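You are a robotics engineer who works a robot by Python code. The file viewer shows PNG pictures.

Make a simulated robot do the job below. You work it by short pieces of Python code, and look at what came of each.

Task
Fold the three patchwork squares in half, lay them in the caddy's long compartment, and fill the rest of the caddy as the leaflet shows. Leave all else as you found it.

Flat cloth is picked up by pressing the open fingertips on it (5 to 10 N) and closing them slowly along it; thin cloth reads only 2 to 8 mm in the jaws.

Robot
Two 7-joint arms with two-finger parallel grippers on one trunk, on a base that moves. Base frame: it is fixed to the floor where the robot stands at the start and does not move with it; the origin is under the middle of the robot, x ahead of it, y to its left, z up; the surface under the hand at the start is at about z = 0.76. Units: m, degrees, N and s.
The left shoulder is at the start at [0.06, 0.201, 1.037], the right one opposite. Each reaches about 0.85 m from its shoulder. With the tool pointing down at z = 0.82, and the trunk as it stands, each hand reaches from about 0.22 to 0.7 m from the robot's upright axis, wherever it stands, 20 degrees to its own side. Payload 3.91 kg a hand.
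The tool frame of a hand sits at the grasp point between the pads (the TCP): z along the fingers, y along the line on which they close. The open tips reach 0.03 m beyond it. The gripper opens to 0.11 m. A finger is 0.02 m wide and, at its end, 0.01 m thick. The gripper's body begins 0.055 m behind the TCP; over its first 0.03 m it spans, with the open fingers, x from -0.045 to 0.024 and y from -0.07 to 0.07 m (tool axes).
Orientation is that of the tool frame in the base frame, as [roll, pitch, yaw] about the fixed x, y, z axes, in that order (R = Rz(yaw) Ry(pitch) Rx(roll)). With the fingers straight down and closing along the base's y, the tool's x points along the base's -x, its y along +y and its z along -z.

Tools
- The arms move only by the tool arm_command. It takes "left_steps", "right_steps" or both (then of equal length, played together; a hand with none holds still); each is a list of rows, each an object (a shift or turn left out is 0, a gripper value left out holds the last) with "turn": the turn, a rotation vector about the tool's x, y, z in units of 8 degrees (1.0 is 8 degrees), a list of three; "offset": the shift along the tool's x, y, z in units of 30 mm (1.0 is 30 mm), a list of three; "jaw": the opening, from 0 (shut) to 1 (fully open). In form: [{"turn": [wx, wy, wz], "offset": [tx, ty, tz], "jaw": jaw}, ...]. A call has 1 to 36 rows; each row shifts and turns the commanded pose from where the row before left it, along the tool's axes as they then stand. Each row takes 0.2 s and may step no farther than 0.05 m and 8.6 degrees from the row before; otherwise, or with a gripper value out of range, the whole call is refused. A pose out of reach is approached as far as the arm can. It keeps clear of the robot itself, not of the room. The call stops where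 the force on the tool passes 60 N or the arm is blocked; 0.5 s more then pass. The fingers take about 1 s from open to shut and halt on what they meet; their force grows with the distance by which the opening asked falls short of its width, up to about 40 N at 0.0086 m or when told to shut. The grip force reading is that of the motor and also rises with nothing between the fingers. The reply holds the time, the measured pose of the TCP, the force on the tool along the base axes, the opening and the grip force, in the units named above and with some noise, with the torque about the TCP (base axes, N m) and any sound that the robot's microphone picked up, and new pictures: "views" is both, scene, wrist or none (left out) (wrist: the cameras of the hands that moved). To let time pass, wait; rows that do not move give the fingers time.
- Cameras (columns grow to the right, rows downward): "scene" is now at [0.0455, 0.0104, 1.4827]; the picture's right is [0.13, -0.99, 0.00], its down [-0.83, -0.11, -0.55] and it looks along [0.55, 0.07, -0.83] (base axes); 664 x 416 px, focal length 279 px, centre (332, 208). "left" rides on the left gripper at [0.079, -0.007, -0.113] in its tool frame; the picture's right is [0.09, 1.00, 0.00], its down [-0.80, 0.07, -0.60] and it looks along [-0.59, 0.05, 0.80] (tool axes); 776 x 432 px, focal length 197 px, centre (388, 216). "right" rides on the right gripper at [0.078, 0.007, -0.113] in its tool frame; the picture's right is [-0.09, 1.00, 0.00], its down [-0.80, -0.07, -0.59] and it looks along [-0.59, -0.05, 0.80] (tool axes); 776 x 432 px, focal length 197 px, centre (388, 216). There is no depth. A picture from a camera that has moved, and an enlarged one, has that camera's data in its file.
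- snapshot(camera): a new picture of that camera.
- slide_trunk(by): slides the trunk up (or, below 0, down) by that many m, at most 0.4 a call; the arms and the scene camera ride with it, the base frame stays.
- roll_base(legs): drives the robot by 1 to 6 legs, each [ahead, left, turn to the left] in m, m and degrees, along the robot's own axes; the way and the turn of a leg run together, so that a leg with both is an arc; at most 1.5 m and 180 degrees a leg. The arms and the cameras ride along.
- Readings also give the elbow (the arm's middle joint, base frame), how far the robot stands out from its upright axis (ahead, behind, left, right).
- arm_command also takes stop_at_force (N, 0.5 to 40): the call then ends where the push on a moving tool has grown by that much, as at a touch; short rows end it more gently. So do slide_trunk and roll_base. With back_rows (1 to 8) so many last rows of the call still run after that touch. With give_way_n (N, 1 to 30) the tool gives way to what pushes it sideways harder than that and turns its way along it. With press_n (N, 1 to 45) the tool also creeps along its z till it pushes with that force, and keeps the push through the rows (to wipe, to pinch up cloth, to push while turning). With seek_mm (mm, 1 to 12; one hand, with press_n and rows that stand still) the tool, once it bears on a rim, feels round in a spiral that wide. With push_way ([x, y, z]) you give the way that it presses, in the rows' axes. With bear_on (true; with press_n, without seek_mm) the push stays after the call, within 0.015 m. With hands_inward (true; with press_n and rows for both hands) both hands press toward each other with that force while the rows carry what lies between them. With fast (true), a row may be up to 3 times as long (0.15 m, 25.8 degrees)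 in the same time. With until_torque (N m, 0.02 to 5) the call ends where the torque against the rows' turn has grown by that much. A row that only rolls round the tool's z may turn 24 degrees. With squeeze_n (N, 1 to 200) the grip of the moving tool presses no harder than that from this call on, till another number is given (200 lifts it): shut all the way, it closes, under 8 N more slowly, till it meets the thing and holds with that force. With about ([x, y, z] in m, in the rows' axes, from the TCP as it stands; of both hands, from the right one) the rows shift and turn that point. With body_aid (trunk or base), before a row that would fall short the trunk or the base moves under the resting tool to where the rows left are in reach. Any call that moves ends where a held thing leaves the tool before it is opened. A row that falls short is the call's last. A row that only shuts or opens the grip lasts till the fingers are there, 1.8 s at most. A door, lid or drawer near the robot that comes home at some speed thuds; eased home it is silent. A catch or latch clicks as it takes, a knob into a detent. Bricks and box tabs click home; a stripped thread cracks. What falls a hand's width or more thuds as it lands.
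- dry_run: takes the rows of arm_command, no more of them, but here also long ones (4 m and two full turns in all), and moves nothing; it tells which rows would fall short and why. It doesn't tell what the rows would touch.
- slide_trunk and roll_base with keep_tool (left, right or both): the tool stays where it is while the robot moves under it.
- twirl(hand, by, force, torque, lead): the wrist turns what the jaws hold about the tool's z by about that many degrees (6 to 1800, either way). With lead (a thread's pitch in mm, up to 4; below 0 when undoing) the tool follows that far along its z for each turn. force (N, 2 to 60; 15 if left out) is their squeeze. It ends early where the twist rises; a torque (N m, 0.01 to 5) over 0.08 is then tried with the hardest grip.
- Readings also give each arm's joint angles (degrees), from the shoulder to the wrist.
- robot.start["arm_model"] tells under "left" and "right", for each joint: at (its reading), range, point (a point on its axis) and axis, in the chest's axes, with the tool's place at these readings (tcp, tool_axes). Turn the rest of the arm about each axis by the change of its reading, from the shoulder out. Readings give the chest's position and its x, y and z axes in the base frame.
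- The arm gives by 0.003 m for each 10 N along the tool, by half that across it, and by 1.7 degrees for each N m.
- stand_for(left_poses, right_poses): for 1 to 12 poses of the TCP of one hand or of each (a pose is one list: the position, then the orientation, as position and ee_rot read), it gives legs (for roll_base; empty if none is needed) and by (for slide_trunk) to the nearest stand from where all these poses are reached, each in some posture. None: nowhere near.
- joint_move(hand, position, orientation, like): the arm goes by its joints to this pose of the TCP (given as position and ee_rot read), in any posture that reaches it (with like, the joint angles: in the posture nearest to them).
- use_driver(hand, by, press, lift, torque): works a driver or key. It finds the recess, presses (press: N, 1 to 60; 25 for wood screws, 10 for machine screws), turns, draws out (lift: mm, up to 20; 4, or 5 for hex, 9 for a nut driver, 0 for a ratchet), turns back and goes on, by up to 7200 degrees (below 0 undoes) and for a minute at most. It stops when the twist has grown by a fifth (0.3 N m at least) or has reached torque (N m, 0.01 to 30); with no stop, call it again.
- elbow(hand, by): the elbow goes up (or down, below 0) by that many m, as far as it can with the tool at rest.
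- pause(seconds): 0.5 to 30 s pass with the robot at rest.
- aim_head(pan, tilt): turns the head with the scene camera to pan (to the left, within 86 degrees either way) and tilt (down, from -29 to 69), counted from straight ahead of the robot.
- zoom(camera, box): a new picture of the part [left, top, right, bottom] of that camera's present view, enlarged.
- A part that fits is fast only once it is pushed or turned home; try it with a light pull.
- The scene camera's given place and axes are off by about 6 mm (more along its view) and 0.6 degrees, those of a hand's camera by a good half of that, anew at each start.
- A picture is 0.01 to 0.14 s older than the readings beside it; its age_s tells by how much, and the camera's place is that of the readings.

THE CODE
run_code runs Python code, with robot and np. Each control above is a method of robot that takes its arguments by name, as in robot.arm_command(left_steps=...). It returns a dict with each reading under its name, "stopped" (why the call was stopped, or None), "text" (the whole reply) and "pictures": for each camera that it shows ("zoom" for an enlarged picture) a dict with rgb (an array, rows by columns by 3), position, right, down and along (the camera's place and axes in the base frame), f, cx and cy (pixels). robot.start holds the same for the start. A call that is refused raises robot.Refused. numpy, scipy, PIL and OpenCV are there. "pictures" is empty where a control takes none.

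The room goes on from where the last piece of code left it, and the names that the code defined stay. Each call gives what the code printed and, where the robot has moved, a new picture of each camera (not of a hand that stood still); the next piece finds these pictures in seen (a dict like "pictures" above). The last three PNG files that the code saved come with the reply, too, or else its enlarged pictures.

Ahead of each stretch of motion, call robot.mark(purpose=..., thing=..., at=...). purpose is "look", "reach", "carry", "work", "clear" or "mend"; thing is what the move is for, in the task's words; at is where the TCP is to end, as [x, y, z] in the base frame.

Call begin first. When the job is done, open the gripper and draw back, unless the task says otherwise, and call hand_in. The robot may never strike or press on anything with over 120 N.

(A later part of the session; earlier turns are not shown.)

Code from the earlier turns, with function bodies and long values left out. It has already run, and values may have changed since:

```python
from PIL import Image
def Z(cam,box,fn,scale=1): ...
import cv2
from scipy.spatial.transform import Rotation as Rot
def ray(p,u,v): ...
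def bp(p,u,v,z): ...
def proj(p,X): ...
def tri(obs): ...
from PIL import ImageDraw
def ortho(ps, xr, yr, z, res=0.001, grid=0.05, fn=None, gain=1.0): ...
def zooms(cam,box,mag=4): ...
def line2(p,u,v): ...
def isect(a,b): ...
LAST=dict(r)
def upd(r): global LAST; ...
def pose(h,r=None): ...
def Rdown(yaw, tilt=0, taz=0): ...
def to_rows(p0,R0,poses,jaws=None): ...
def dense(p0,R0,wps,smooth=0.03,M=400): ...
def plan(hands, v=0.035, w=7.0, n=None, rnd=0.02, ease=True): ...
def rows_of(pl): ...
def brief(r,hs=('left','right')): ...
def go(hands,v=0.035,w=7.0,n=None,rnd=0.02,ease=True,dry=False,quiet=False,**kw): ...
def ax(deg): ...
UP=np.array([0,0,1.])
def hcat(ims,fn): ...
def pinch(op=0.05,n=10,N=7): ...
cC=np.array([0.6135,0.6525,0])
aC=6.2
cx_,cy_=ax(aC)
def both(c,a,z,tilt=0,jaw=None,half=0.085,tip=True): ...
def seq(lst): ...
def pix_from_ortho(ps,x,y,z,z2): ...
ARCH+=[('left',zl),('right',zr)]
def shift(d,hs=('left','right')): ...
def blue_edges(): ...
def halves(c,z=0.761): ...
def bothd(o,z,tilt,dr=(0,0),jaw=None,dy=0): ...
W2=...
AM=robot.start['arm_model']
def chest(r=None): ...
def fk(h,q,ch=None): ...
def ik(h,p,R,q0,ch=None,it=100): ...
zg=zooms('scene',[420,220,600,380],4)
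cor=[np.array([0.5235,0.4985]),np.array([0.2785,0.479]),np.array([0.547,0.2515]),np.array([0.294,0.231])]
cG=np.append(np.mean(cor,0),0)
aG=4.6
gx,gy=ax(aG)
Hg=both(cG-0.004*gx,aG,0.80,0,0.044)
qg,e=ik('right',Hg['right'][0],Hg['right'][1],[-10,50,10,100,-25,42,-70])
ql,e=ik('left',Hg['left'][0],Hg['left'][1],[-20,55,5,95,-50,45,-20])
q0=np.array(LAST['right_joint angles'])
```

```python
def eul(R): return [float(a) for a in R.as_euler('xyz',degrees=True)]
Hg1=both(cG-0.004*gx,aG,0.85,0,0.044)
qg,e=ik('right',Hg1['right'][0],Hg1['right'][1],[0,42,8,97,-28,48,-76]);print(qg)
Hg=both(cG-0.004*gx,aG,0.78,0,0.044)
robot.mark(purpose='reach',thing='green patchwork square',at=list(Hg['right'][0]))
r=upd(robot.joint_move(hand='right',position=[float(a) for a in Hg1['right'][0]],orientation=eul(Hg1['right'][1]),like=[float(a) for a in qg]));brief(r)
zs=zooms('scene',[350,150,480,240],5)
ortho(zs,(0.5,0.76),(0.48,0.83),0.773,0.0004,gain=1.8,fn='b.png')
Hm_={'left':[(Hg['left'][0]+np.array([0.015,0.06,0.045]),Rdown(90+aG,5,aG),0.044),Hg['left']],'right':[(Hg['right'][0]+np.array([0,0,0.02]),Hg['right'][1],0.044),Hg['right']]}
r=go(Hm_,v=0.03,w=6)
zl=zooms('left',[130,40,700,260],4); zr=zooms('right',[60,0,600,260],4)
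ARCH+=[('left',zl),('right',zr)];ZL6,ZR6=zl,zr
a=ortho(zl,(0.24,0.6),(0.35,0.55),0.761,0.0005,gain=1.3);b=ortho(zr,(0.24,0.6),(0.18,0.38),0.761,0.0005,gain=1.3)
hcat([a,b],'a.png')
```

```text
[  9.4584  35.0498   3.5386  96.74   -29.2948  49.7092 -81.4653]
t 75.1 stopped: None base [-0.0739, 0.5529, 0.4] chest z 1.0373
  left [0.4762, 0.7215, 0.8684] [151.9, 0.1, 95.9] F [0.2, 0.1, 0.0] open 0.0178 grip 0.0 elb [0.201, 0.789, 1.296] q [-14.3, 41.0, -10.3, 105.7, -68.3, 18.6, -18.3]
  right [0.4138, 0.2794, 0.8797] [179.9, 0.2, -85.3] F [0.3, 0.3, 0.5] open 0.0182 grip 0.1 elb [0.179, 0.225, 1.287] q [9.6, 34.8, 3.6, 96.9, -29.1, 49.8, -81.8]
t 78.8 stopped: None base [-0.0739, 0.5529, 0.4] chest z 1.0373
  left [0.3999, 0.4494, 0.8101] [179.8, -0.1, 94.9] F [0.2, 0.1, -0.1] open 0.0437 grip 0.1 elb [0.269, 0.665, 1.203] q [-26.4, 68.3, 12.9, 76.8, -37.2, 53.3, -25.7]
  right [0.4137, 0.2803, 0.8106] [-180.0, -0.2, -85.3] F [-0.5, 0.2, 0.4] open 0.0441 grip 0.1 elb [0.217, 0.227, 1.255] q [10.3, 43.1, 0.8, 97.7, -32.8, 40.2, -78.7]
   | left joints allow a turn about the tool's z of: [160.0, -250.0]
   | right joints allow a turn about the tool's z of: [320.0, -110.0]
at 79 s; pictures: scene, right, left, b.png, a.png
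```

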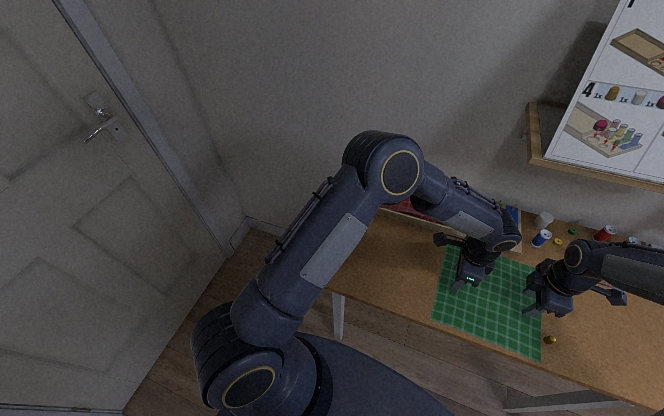

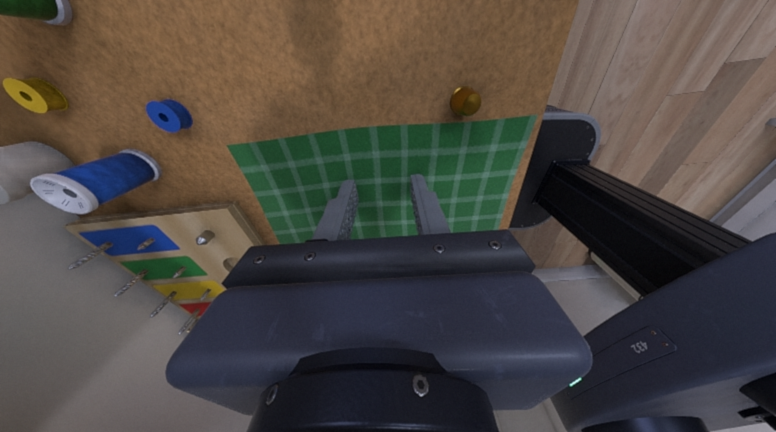

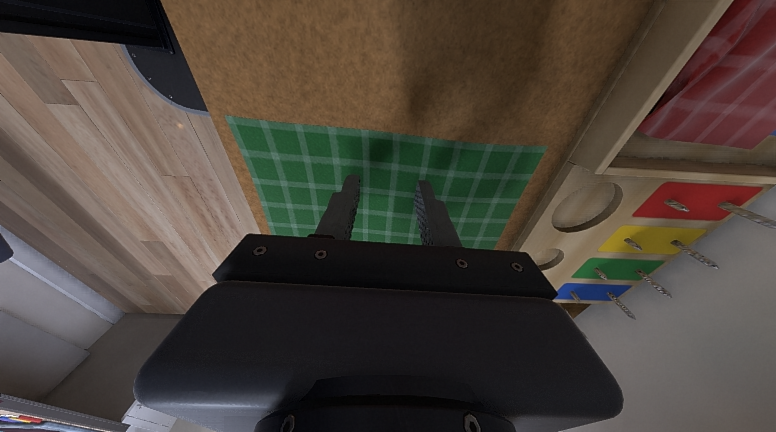

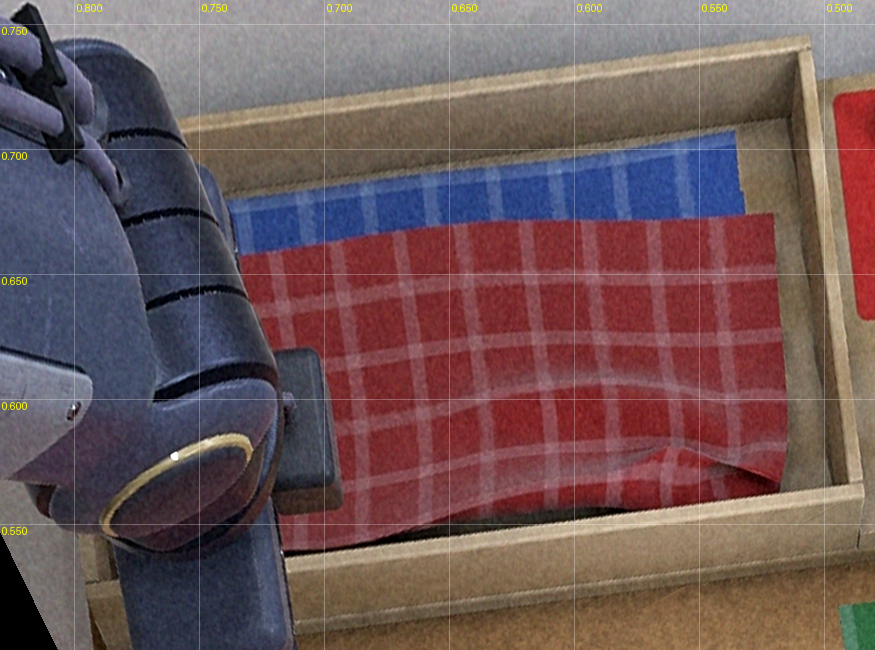

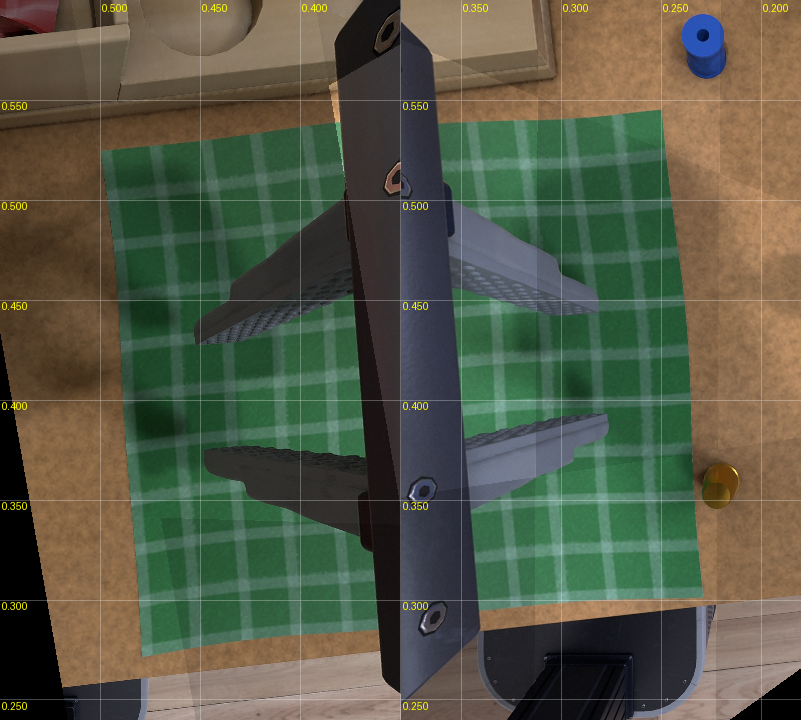

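```python
Hg=both(cG-0.0035*gx,aG,0.765,0)
r=go(seq([Hg]),v=0.012,quiet=True)
t0={h:np.array(r[h+'_torque']) for h in ('left','right')}
r=upd(robot.arm_command(left_steps=[{}]*5,right_steps=[{}]*5,press_n=9));brief(r)
for h in t0: print(h,t0[h],r[h+'_torque'])
robot.mark(purpose='work',thing='green patchwork square',at=list(pose('left')[0]))
r=pinch(0.044,7,8)
halves(cG)
```

```text
t 81.0 stopped: None base [-0.0739, 0.5529, 0.4] chest z 1.0374
  left [0.4007, 0.4497, 0.7911] [180.0, 0.1, 94.5] F [-0.8, 1.1, 9.1] open 0.0436 grip 0.1 elb [0.274, 0.661, 1.19] q [-25.9, 70.7, 12.4, 75.9, -37.7, 51.7, -26.3]
  right [0.4145, 0.2806, 0.7912] [-180.0, -0.1, -85.8] F [-0.5, 0.0, 11.0] open 0.0441 grip 0.1 elb [0.228, 0.228, 1.243] q [10.6, 46.0, 0.0, 96.9, -33.4, 38.0, -77.8]
   | left joints allow a turn about the tool's z of: [160.0, -250.0]
   | right joints allow a turn about the tool's z of: [320.0, -110.0]
left [ 0.01  0.02 -0.01] [0.07, -0.1, 0.02]
right [-0.06  0.03  0.01] [0.03, 0.08, 0.01]
t 84.8 stopped: None base [-0.0738, 0.5528, 0.4] chest z 1.0373
  left [0.4018, 0.4497, 0.7911] [180.0, 0.2, 94.6] F [2.6, 0.2, 6.8] open 0.0016 grip 39.5 elb [0.274, 0.661, 1.19] q [-25.8, 70.6, 12.3, 75.9, -37.7, 51.5, -26.2]
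  right [0.4151, 0.2804, 0.7912] [-179.8, 0.1, -85.6] F [-0.5, 0.9, 9.9] open 0.0018 grip 40.2 elb [0.228, 0.227, 1.243] q [10.9, 45.9, 0.2, 97.0, -33.4, 37.8, -78.1]
   | left joints allow a turn about the tool's z of: [160.0, -250.0]
   | right joints allow a turn about the tool's z of: [320.0, -110.0]
at 85 s; pictures: scene, right, left, a.png
```

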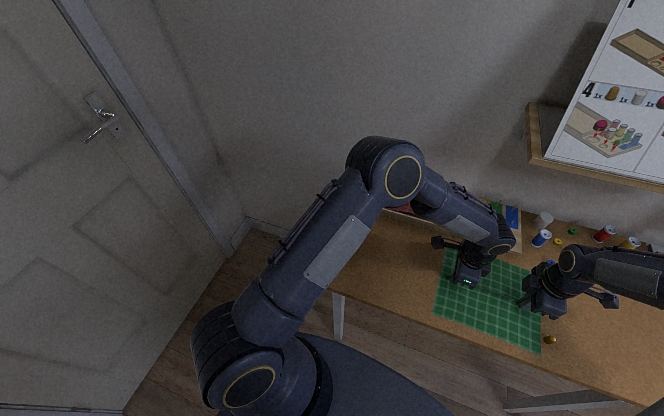

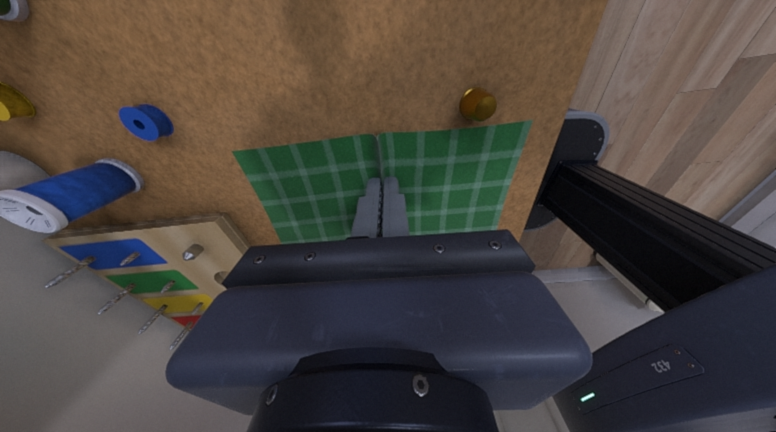

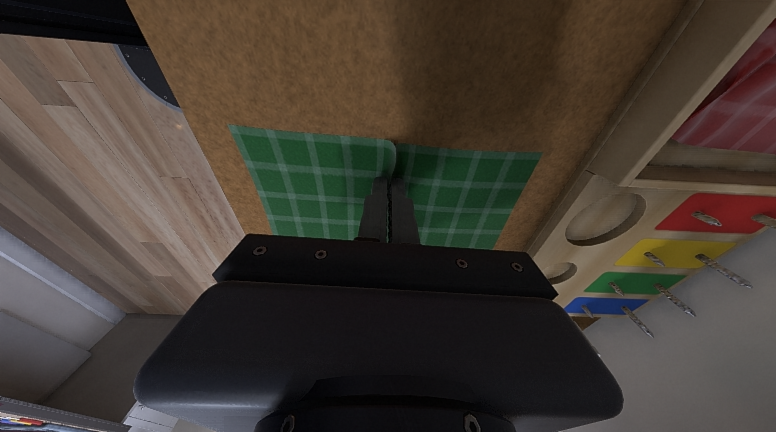

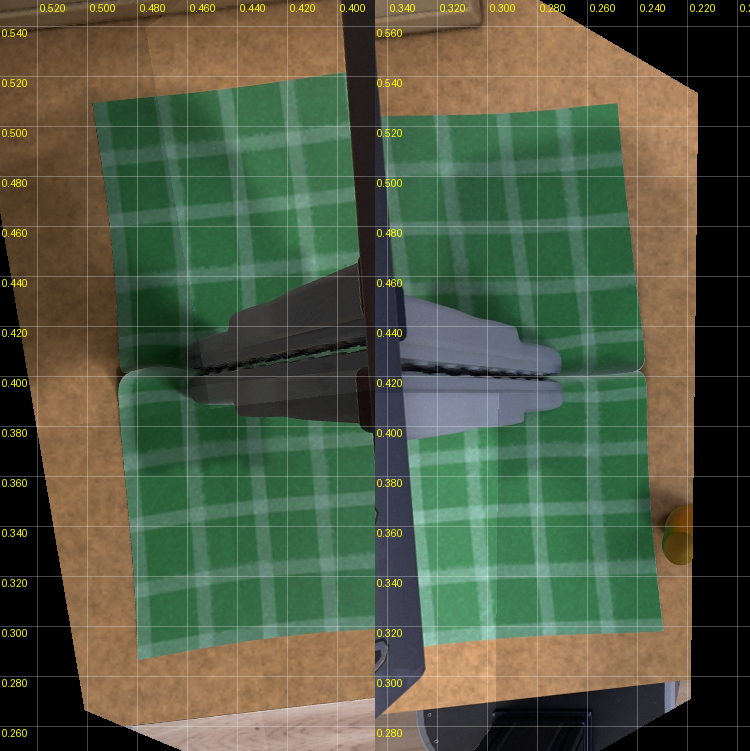

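```python
hf=0.0845
robot.mark(purpose='work',thing='green patchwork square',at=list(both(cG+0.012*gy,aG,0.915)['left'][0]))
r=go(seq([both(cG-0.003*gx+0.008*gy,aG,0.83,half=hf),both(cG-0.003*gx+0.016*gy,aG,0.915,half=hf)]),v=0.022)
Z('left',[300,80,480,200],'a.png',1);Z('right',[290,80,500,200],'b.png',1)
W1=[bothd(-0.215,0.925,12,dy=-0.03),bothd(-0.12,0.925,27),bothd(0.02,0.912,45,(0,-0.002)),bothd(0.059,0.891,45,(0,-0.004))]
r=go(seq(W1),dry=True)
```

```text
t 87.0 stopped: None base [-0.0739, 0.5529, 0.4] chest z 1.0372
  left [0.3991, 0.4644, 0.9415] [-179.6, 0.1, 94.6] F [0.0, -0.1, -0.3] open 0.0016 grip 39.2 elb [0.232, 0.703, 1.265] q [-27.1, 54.5, 16.9, 75.8, -31.5, 68.0, -30.5]
  right [0.4125, 0.297, 0.9415] [179.7, 0.0, -85.6] F [0.2, 0.0, 0.1] open 0.0016 grip 40.3 elb [0.152, 0.233, 1.309] q [5.9, 29.0, 5.8, 95.0, -27.0, 59.0, -80.3]
   | left joints allow a turn about the tool's z of: [160.0, -250.0]
   | right joints allow a turn about the tool's z of: [320.0, -100.0]
every row is in reach
at 87 s; pictures: scene, right, left, a.png, b.png
```

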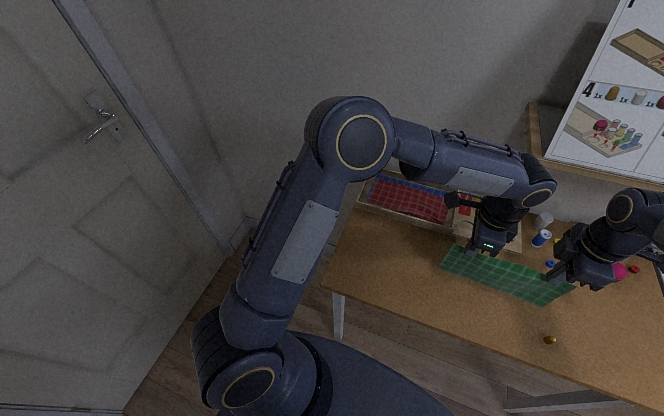

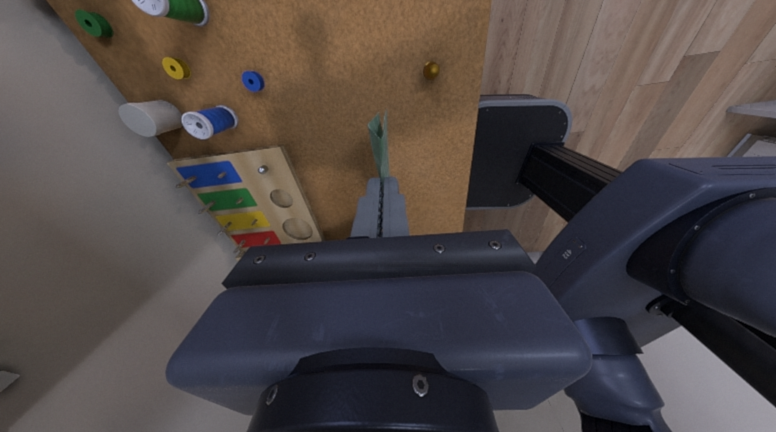

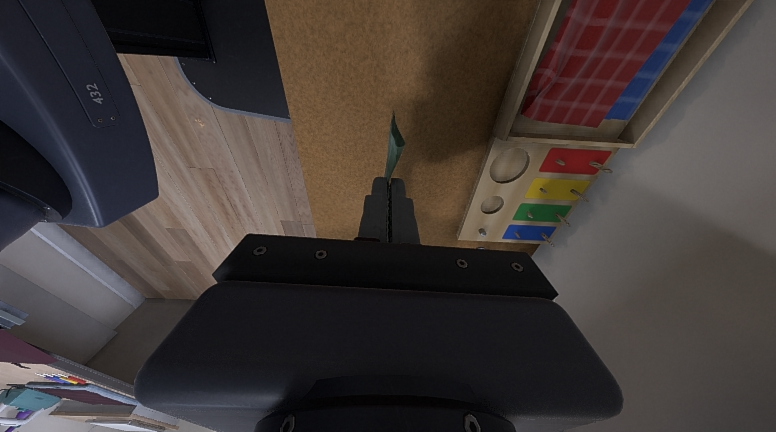

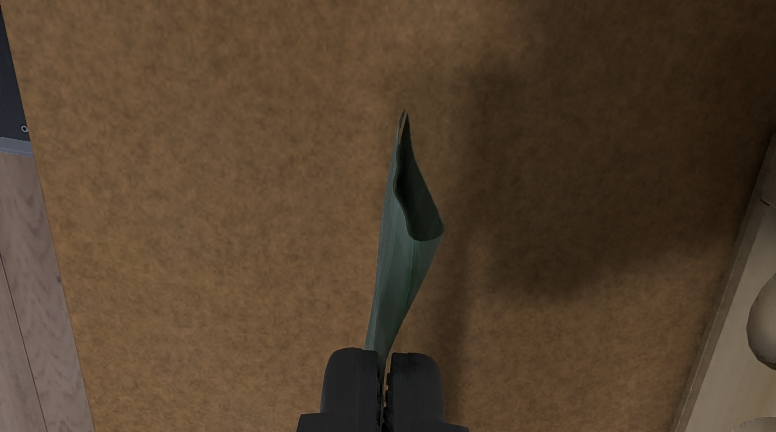

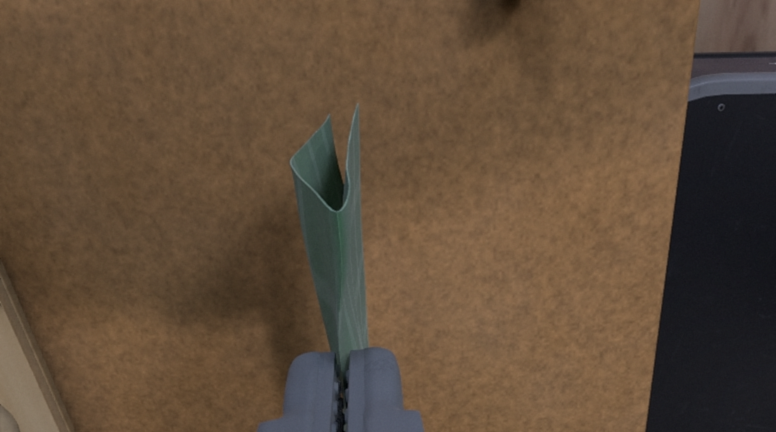

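```python
ZL7=zooms('left',[440,0,720,270],6); ZR7=zooms('right',[60,0,460,260],6)
ARCH+=[('left',ZL7),('right',ZR7)]
Z('left',[500,20,700,140],'c.png',1.3)
W2=[bothd(0.042,0.874,45,(0,-0.003)),bothd(0.013,0.853,45,(0.001,-0.002)),bothd(-0.02,0.826,45,(0.002,-0.001)),bothd(-0.047,0.801,45,(0.003,0))]
robot.mark(purpose='carry',thing='green patchwork square',at=list(W2[-1]['left'][0]))
r=go(seq(W1),v=0.028,w=5)
Z('left',[220,40,560,260],'a.png',1);Z('right',[220,40,560,260],'b.png',1)
```

```text
t 92.5 stopped: None base [-0.0739, 0.5529, 0.4] chest z 1.0375
  left [0.6425, 0.7399, 0.9135] [135.1, -0.1, 96.2] F [0.3, 0.0, -0.3] open 0.0016 grip 39.7 elb [0.252, 0.788, 1.244] q [-8.2, 52.4, -6.7, 76.7, -72.9, 18.3, -21.7]
  right [0.6591, 0.5735, 0.9078] [-134.9, -0.2, -83.7] F [0.1, -0.2, 0.0] open 0.0018 grip 39.2 elb [0.273, 0.424, 1.205] q [-24.0, 67.1, -6.6, 60.0, -57.0, 24.2, -33.6]
   | left joints allow a turn about the tool's z of: [150.0, -300.0]
   | right joints allow a turn about the tool's z of: [280.0, -140.0]
at 93 s; pictures: scene, right, left, c.png, a.png, b.png
```

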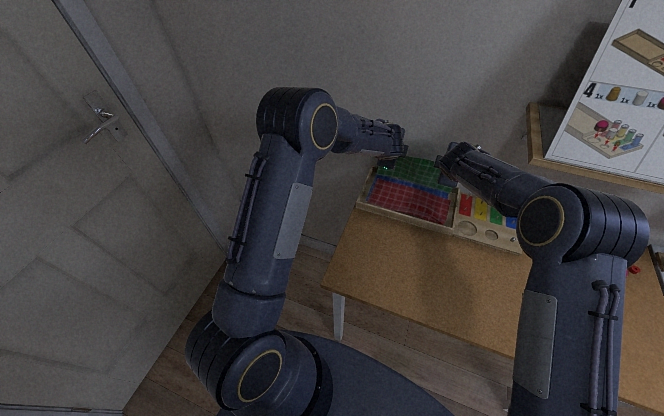

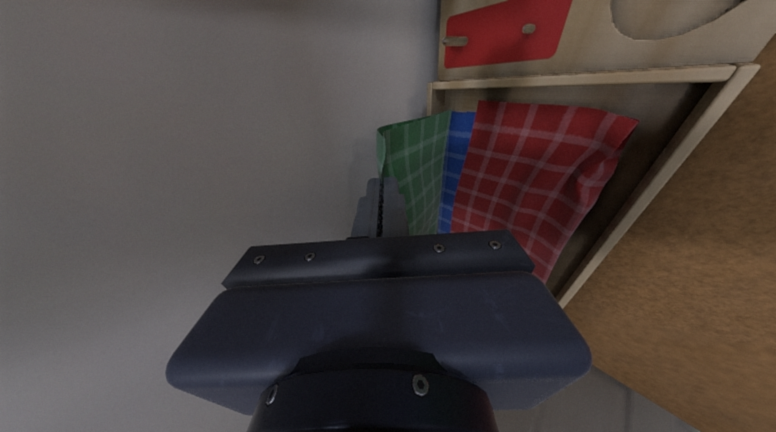

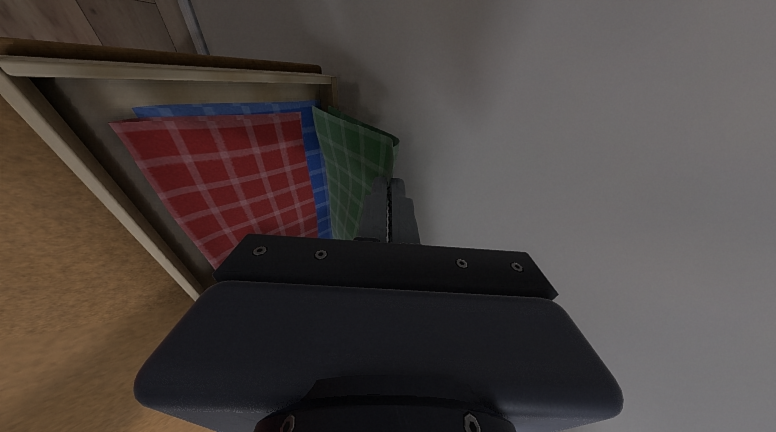

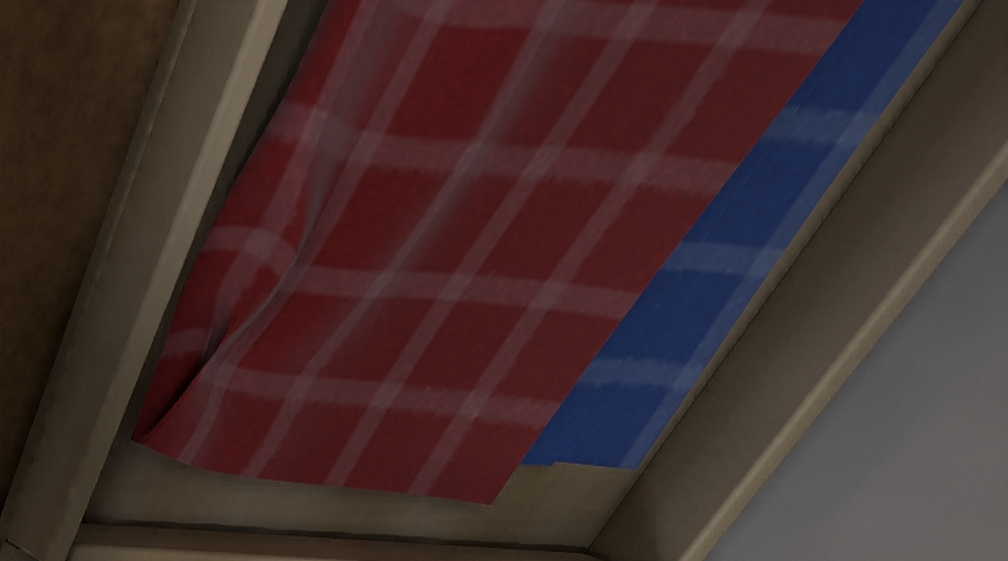

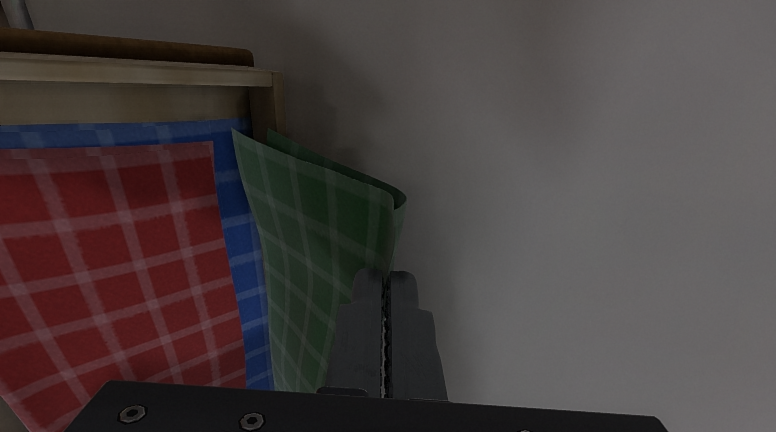

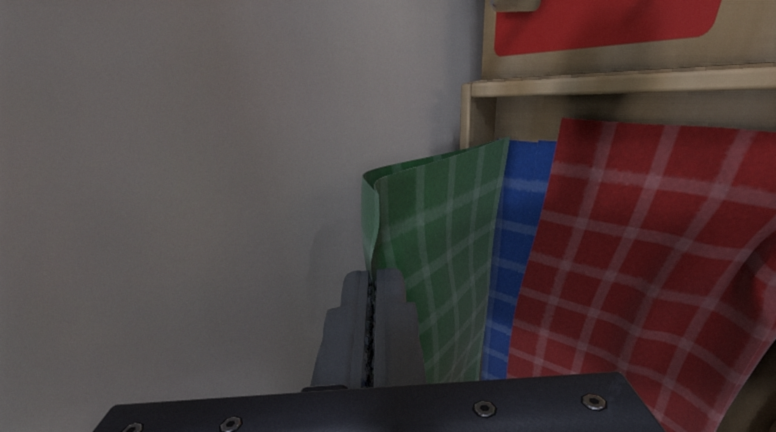

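```python
W2=[bothd(0.042,0.874,40,(0,-0.003)),bothd(0.013,0.853,35,(0.001,-0.002)),bothd(-0.02,0.826,30,(0.002,-0.001)),bothd(-0.046,0.798,28,(0.003,0))]
robot.mark(purpose='carry',thing='green patchwork square',at=list(W2[-1]['left'][0]))
r=go(seq(W2),v=0.015,w=5)
Z('scene',[350,150,480,240],'c.png',1.5)
Z('left',[300,80,500,220],'a.png',1);Z('right',[280,80,480,220],'b.png',1)
```

```text
t 95.6 stopped: None base [-0.0739, 0.5529, 0.4] chest z 1.0375
  left [0.545, 0.7304, 0.8242] [151.9, 0.0, 96.0] F [0.3, -0.1, -0.3] open 0.0016 grip 39.4 elb [0.254, 0.803, 1.238] q [-4.7, 52.6, -2.9, 89.6, -66.3, 21.6, -26.2]
  right [0.5661, 0.5619, 0.8249] [-151.8, 0.0, -83.7] F [-0.1, 0.3, 0.2] open 0.0016 grip 40.1 elb [0.275, 0.409, 1.208] q [-21.6, 65.6, -2.4, 73.9, -52.1, 28.2, -35.9]
   | left joints allow a turn about the tool's z of: [150.0, -300.0]
   | right joints allow a turn about the tool's z of: [280.0, -140.0]
at 96 s; pictures: scene, right, left, c.png, a.png, b.png
```

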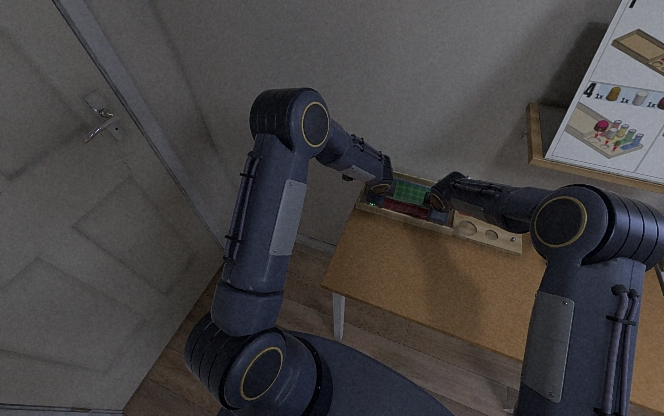

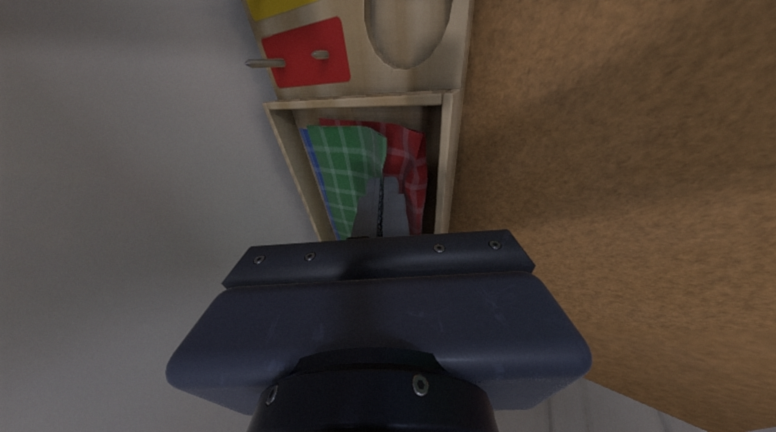

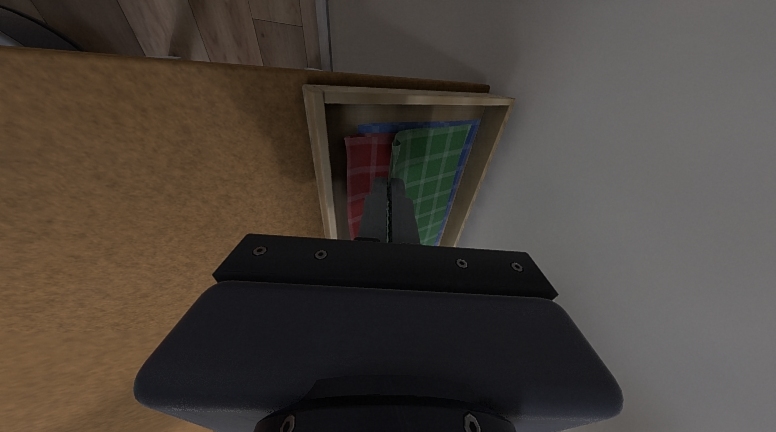

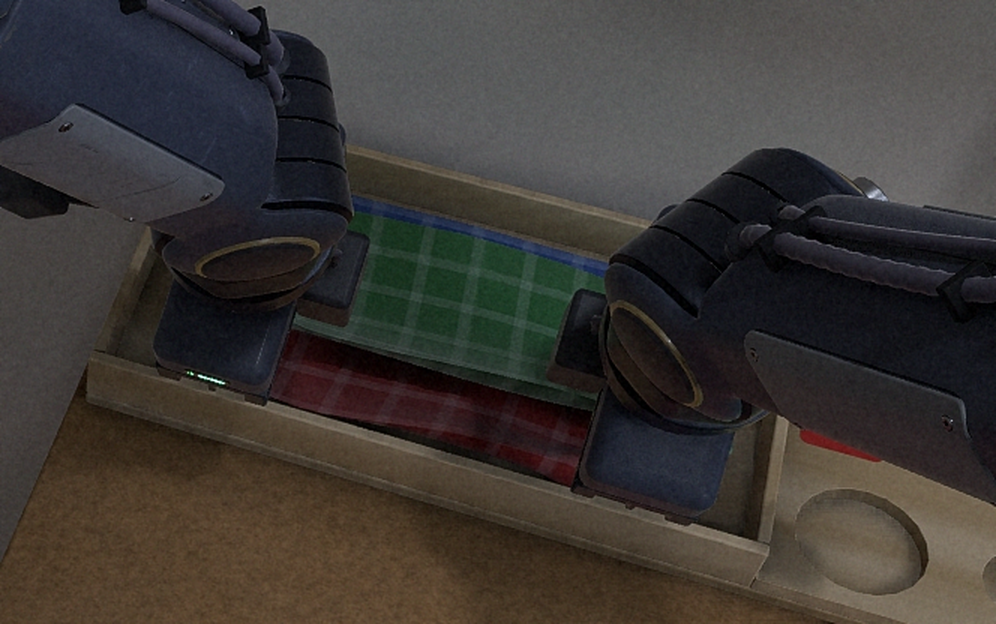

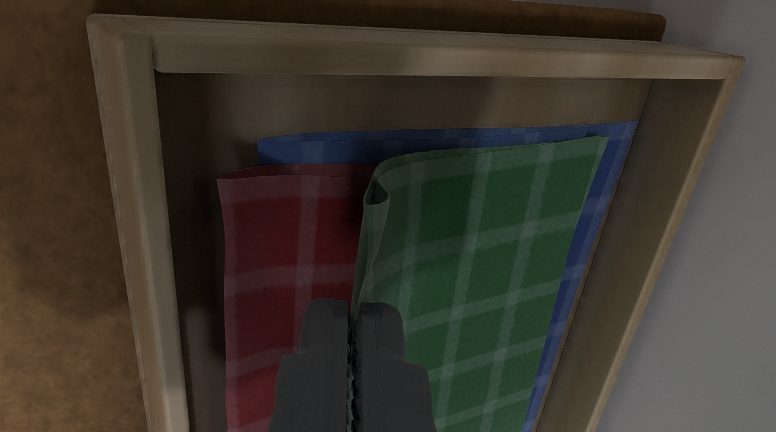

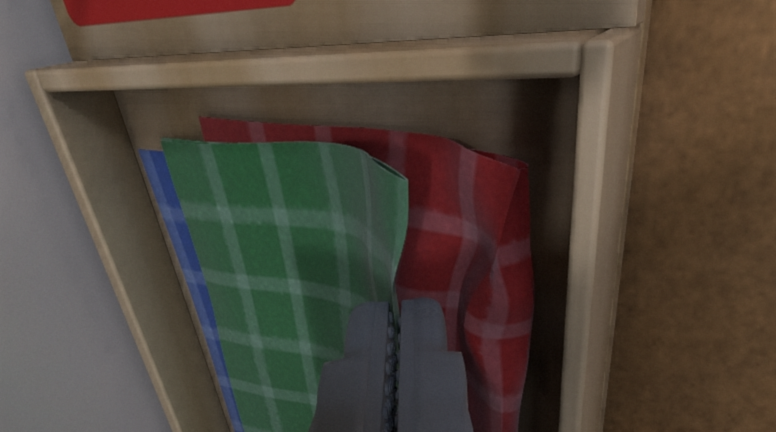

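```python
robot.mark(purpose='clear',thing='green patchwork square',at=list(both(cC-0.11*cx_,aC,0.845,25)['left'][0]))
r=go(seq([bothd(-0.055,0.798,28,(0.003,0),jaw=0.018)]),n=3,quiet=True)
r=go(seq([bothd(-0.078,0.822,28),bothd(-0.115,0.845,25)]),v=0.02)
Z('left',[300,60,560,240],'a.png',1);Z('right',[220,60,480,240],'b.png',1)
TA=6.2;tx,ty=ax(TA)
def T(x,y,z=0): return x*tx+y*ty+z*UP
def toT(p): p=np.array(p);return np.array([p@tx,p@ty,p[2]])
def ik_el(h,p,R,q0,ch,ez,it=300):
    q=np.array(q0,float);rg=np.array(AM[h]['range'])
    for _ in range(it):
        pp,RR,pts,axs=fk(h,q,ch)
        e=np.concatenate([p-pp,0.3*(R*RR.inv()).as_rotvec(),[0.1*(ez-pts[3][2])]])
        J=np.array([np.concatenate([np.cross(axs[i],pp-pts[i]),0.3*axs[i],[0.1*np.cross(axs[i],pts[3]-pts[i])[2]*(i<3)]]) for i in range(7)]).T
        dq=J.T@np.linalg.solve(J@J.T+1e-5*np.eye(7),e);dq*=min(1,0.15/max(1e-9,np.abs(dq).max()))
        q=np.clip(q+np.degrees(dq),rg[:,0],rg[:,1])
        if np.abs(dq).max()<1e-5:break
    return q,np.linalg.norm(e[:6])
def shelf_dist(X):
    t=toT(X);lo=np.array([0.565,-0.105,1.083]);hi=np.array([0.8,0.38,1.5]);return np.linalg.norm(np.maximum(0,np.maximum(lo-t,t-hi)))
def clear_of(h,q,ch=None):
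    p,R,pts,_=fk(h,q,ch)
    d=[shelf_dist(pts[3]+(pts[5]-pts[3])*s)-0.06 for s in np.linspace(0,1,15)]
    d+=[shelf_dist(p+R.apply([0.079,0,-0.113]))-0.03]
    return min(d)
def Rw(tilt,az=0): return Rdown(TA+az,tilt,TA+az)
for bT,cz,ez in [((0.08,0.28),1.037,1.12),((0.08,0.28),0.92,1.05),((0.08,0.25),0.92,1.03),((0.11,0.25),0.95,1.06)]:
    ch=(T(*bT,cz),np.eye(3));print(bT,cz,ez);q=[20,60,50,80,-60,45,-140]
    for nm,t,tl in [('ready',(0.5,0.15,0.88),42),('blueS',(0.642,0.195,0.82),42),('yelS',(0.705,-0.025,0.82),42),('redpeg',(0.723,0.405,0.878),42),('bluepeg',(0.723,0.268,0.878),42),('redS hi',(0.727,0.027,0.88),42),('grB',(0.728,0.095,0.79),35),('thimble',(0.365,0.18,0.795),25)]:
        q,e=ik_el('right',T(*t),Rw(tl),q,ch,ez);print('  ',nm,q.round(0),round(e,4),toT(fk('right',q,ch)[2][3]).round(2),round(clear_of('right',q,ch),3))
```

```text
t 98.3 stopped: None base [-0.0739, 0.5529, 0.4] chest z 1.0375
  left [0.4768, 0.7225, 0.8719] [154.9, -0.3, 96.4] F [0.2, 0.1, -0.2] open 0.0176 grip 0.0 elb [0.204, 0.812, 1.29] q [-8.3, 40.5, -2.0, 103.3, -63.6, 25.5, -25.2]
  right [0.4963, 0.5546, 0.8729] [-155.0, 0.1, -83.7] F [0.1, -0.4, 0.0] open 0.0176 grip 0.0 elb [0.232, 0.392, 1.268] q [-25.8, 53.2, -2.3, 89.3, -50.7, 30.1, -32.8]
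   | left joints allow a turn about the tool's z of: [150.0, -300.0]
   | right joints allow a turn about the tool's z of: [290.0, -150.0]
(0.08, 0.28) 1.037 1.12
   ready [  30.   65.   63.  133. -129.   77.  -80.] 0.0 [ 0.36 -0.15  1.12] 0.075
   blueS [  13.   70.   43.  101. -129.   57.  -83.] 0.0 [ 0.41 -0.06  1.12] 0.049
   yelS [  36.   63.   44.   88. -116.   32. -117.] 0.0 [ 0.34 -0.17  1.12] 0.032
   redpeg [ -23.   83.   39.   56. -102.   58. -101.] 0.0 [0.44 0.15 1.12] -0.025
   bluepeg [  -0.   75.   48.   77. -114.   58. -101.] 0.0 [0.44 0.01 1.12] -0.026
   redS hi [  32.   64.   54.   86. -110.   44. -123.] 0.0 [ 0.35 -0.15  1.12] -0.021
   grB [  15.   70.   34.   79. -104.   37. -113.] 0.0 [ 0.41 -0.08  1.12] 0.009
   thimble [  13.   70.   44.  144. -125.   77.  -53.] 0.0 [ 0.41 -0.06  1.12] 0.091
(0.08, 0.28) 0.92 1.05
   ready [  33.   55.   87.  129. -105.   83.  -93.] 0.0 [ 0.33 -0.16  1.05] 0.075
   blueS [  14.   61.   58.  102. -113.   64.  -97.] 0.0 [ 0.39 -0.08  1.05] 0.065
   yelS [  38.   54.   57.   89.  -96.   42. -134.] 0.0 [ 0.31 -0.18  1.05] 0.045
   redpeg [ -25.   75.   46.   51.  -95.   66. -113.] 0.0 [0.42 0.14 1.05] -0.01
   bluepeg [  -2.   67.   57.   74. -103.   66. -113.] 0.0 [0.42 0.   1.05] -0.01
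   redS hi [  31.   56.   65.   83.  -95.   54. -135.] 0.0 [ 0.33 -0.15  1.05] -0.011
   grB [  17.   60.   46.   81.  -92.   48. -126.] 0.0 [ 0.38 -0.09  1.05] 0.039
   thimble [ 20.  59.  79. 144. -93.  86. -69.] 0.0 [ 0.37 -0.11  1.05] 0.139
(0.08, 0.25) 0.92 1.03
   ready [  26.   61.   86.  127. -108.   90.  -90.] 0.0 [ 0.36 -0.16  1.03] 0.075
   blueS [  12.   66.   61.   99. -115.   69.  -97.] 0.0 [ 0.4  -0.09  1.03] 0.066
   yelS [  37.   58.   62.   90. -103.   48. -129.] 0.0 [ 0.32 -0.2   1.03] 0.047
   redpeg [ -29.   80.   51.   44.  -99.   69. -115.] 0.0 [0.42 0.14 1.03] -0.007
   bluepeg [  -5.   72.   62.   70. -108.   71. -113.] 0.0 [ 0.43 -0.    1.03] -0.007
   redS hi [  29.   60.   69.   83. -101.   60. -132.] 0.0 [ 0.35 -0.17  1.03] -0.009
   grB [  16.   64.   52.   80.  -97.   54. -123.] 0.0 [ 0.39 -0.12  1.03] 0.044
   thimble [ 13.  65.  78. 141. -94.  91. -65.] 0.0 [ 0.4  -0.1   1.03] 0.112
(0.11, 0.25) 0.95 1.06
   ready [  25.   61.   82.  134. -110.   90.  -82.] 0.0 [ 0.39 -0.16  1.06] 0.075
   blueS [  12.   66.   57.  106. -119.   69.  -89.] 0.0 [ 0.43 -0.1   1.06] 0.056
   yelS [  40.   57.   59.   98. -109.   45. -121.] 0.0 [ 0.34 -0.21  1.06] 0.043
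   redpeg [ -26.   79.   50.   56. -103.   70. -105.] 0.0 [0.46 0.12 1.06] -0.013
   bluepeg [  -3.   71.   59.   79. -110.   70. -104.] 0.0 [ 0.46 -0.02  1.06] -0.013
   redS hi [  33.   59.   68.   92. -105.   57. -124.] 0.0 [ 0.37 -0.19  1.06] -0.013
   grB [  18.   63.   49.   88. -103.   51. -114.] 0.0 [ 0.42 -0.13  1.06] 0.03
   thimble [  7.  67.  70. 146. -98.  90. -54.] 0.0 [ 0.44 -0.07  1.06] 0.062
at 98 s; pictures: scene, right, left, a.png, b.png
```

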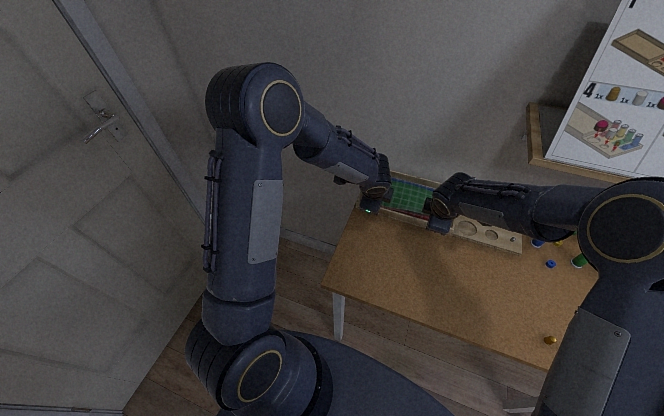

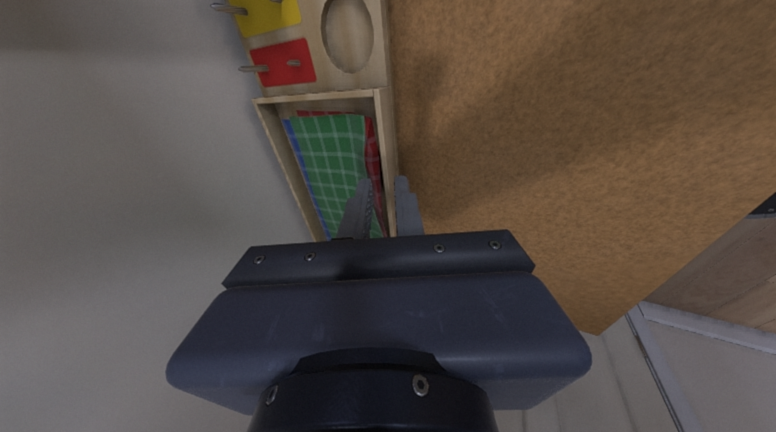

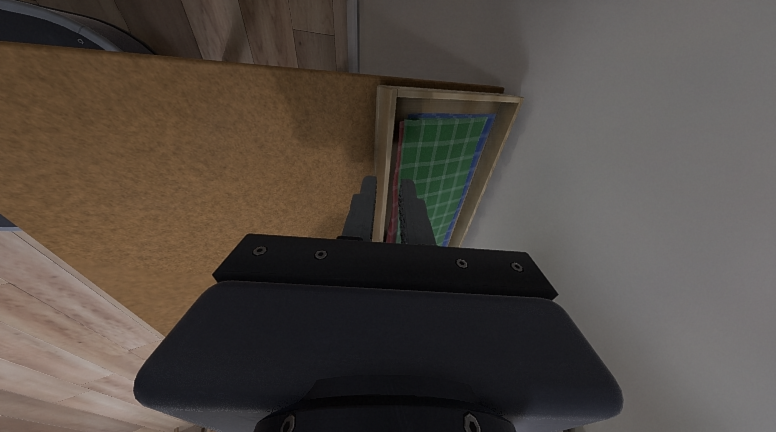

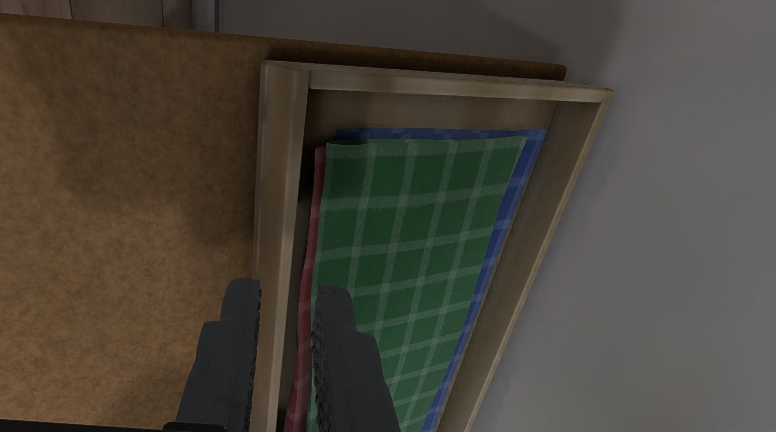

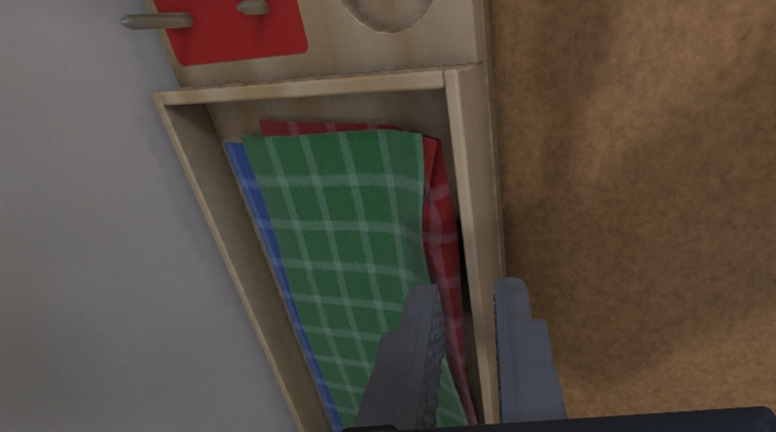

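```python
for i in range(3):
    p=robot.snapshot(camera='right')['pictures']['right'];print(p['position'],p['along'],p['right'])
for i,(c,ps) in enumerate(ARCH): print(i,c,ps[0]['position'],len(ps))
def best(ps,X):
    b=None
    for p in ps:
        if (np.array(X)-p['position'])@p['along']<0.02: continue
        u,v=proj(p,X);h,w=p['rgb'].shape[:2];m=min(u,v,w-u,h-v)
        if m>2 and (b is None or m>b[0]): b=(m,p)
    return b and b[1]
def virt(ps,X,size=0.06,px=300,up=None):
    # virtual camera at the same place, aimed at X
    o=np.array(ps[0]['position']);a=np.array(X)-o;d=np.linalg.norm(a);a/=d
    upv=np.array([0,0,1.]) if up is None else np.array(up,float)
    rt=np.cross(a,upv);rt/=np.linalg.norm(rt);dn=np.cross(a,rt);f=px*d/size
    U,V=np.meshgrid(np.arange(px)+0.5,np.arange(px)+0.5)
    D=a+((U-px/2)/f)[...,None]*rt+((V-px/2)/f)[...,None]*dn
    out=np.zeros((px,px,3),np.uint8);bm=np.full((px,px),0.5)
    for p in ps:
        zz=D@p['along'];u=(p['cx']+p['f']*(D@p['right'])/zz).astype(np.float32);v=(p['cy']+p['f']*(D@p['down'])/zz).astype(np.float32)
        h,w=p['rgb'].shape[:2];m=np.minimum(np.minimum(u,v),np.minimum(w-u,h-v));m[zz<=0]=-1
        sel=m>bm
        if sel.any():
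            im=cv2.remap(p['rgb'],u-0.5,v-0.5,cv2.INTER_CUBIC);out[sel]=im[sel];bm[sel]=m[sel]
    return dict(rgb=out,position=o,right=rt,down=dn,along=a,f=f,cx=px/2,cy=px/2)
def show(vs,fn,cols=4,gain=1.5,marks=None,labels=None,tick=50):
    px=vs[0]['rgb'].shape[0];rows=(len(vs)+cols-1)//cols
    o=Image.new('RGB',(px*min(cols,len(vs)),px*rows))
    for i,v in enumerate(vs):
        im=Image.fromarray(np.clip(v['rgb'].astype(float)*gain,0,255).astype(np.uint8));D=ImageDraw.Draw(im)
        for t in range(0,px,tick): D.line([(t,0),(t,5)],fill='yellow');D.line([(0,t),(5,t)],fill='yellow')
        if labels: D.text((8,8),str(labels[i]),fill='cyan')
        if marks is not None:
            for X in marks:
                u,w=proj(v,X);D.ellipse([u-1.5,w-1.5,u+1.5,w+1.5],fill=(255,0,255))
        o.paste(im,(px*(i%cols),px*(i//cols)))
    o.save(fn)
X=[0.632,0.263,0.79]
ids=[0,2,3,5,7,10,14,16]
VB=[virt(ARCH[i][1],X,0.1,350) for i in ids];show(VB,'a.png',labels=ids)
X=[0.705,0.346,0.79]
ids=[0,2,7,13,14,15,16]
VP=[virt(ARCH[i][1],X,0.1,350) for i in ids];show(VP,'b.png',labels=ids)
```

```text
[0.451  0.4711 0.9728] [ 0.3205  0.6316 -0.7061] [-0.9071 -0.0103 -0.421 ]
[0.451  0.4711 0.9728] [ 0.3205  0.6316 -0.7061] [-0.9071 -0.0103 -0.421 ]
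[0.451  0.4711 0.9728] [ 0.3205  0.6316 -0.7061] [-0.9071 -0.0103 -0.421 ]
0 scene [0.0416 0.0379 1.4883] 4
1 left [0.2969 0.3262 1.0652] 6
2 right [ 0.2924 -0.0623  1.1213] 4
3 left [0.4134 0.2457 0.9453] 6
4 right [ 0.4498 -0.0775  0.9457] 6
5 left [0.4197 0.2488 0.9046] 6
6 right [ 0.455  -0.0758  0.9048] 9
7 left [0.4204 0.2474 1.0657] 9
8 right [ 0.457  -0.0752  1.0657] 4
9 scene [0.0425 0.0377 1.4883] 6
10 left [0.3468 0.8    1.0657] 6
11 right [0.3852 0.4774 1.0658] 9
12 scene [-0.0298  0.5883  1.4883] 9
13 left [0.3521 0.8001 0.9289] 9
14 right [0.3861 0.4773 0.9299] 9
15 left [0.3864 0.5267 0.9242] 9
16 right [0.4129 0.2024 0.9245] 9
17 left [0.3868 0.5421 1.0556] 12
18 right [0.4121 0.2189 1.0549] 16
at 98 s; pictures: a.png, b.png
```

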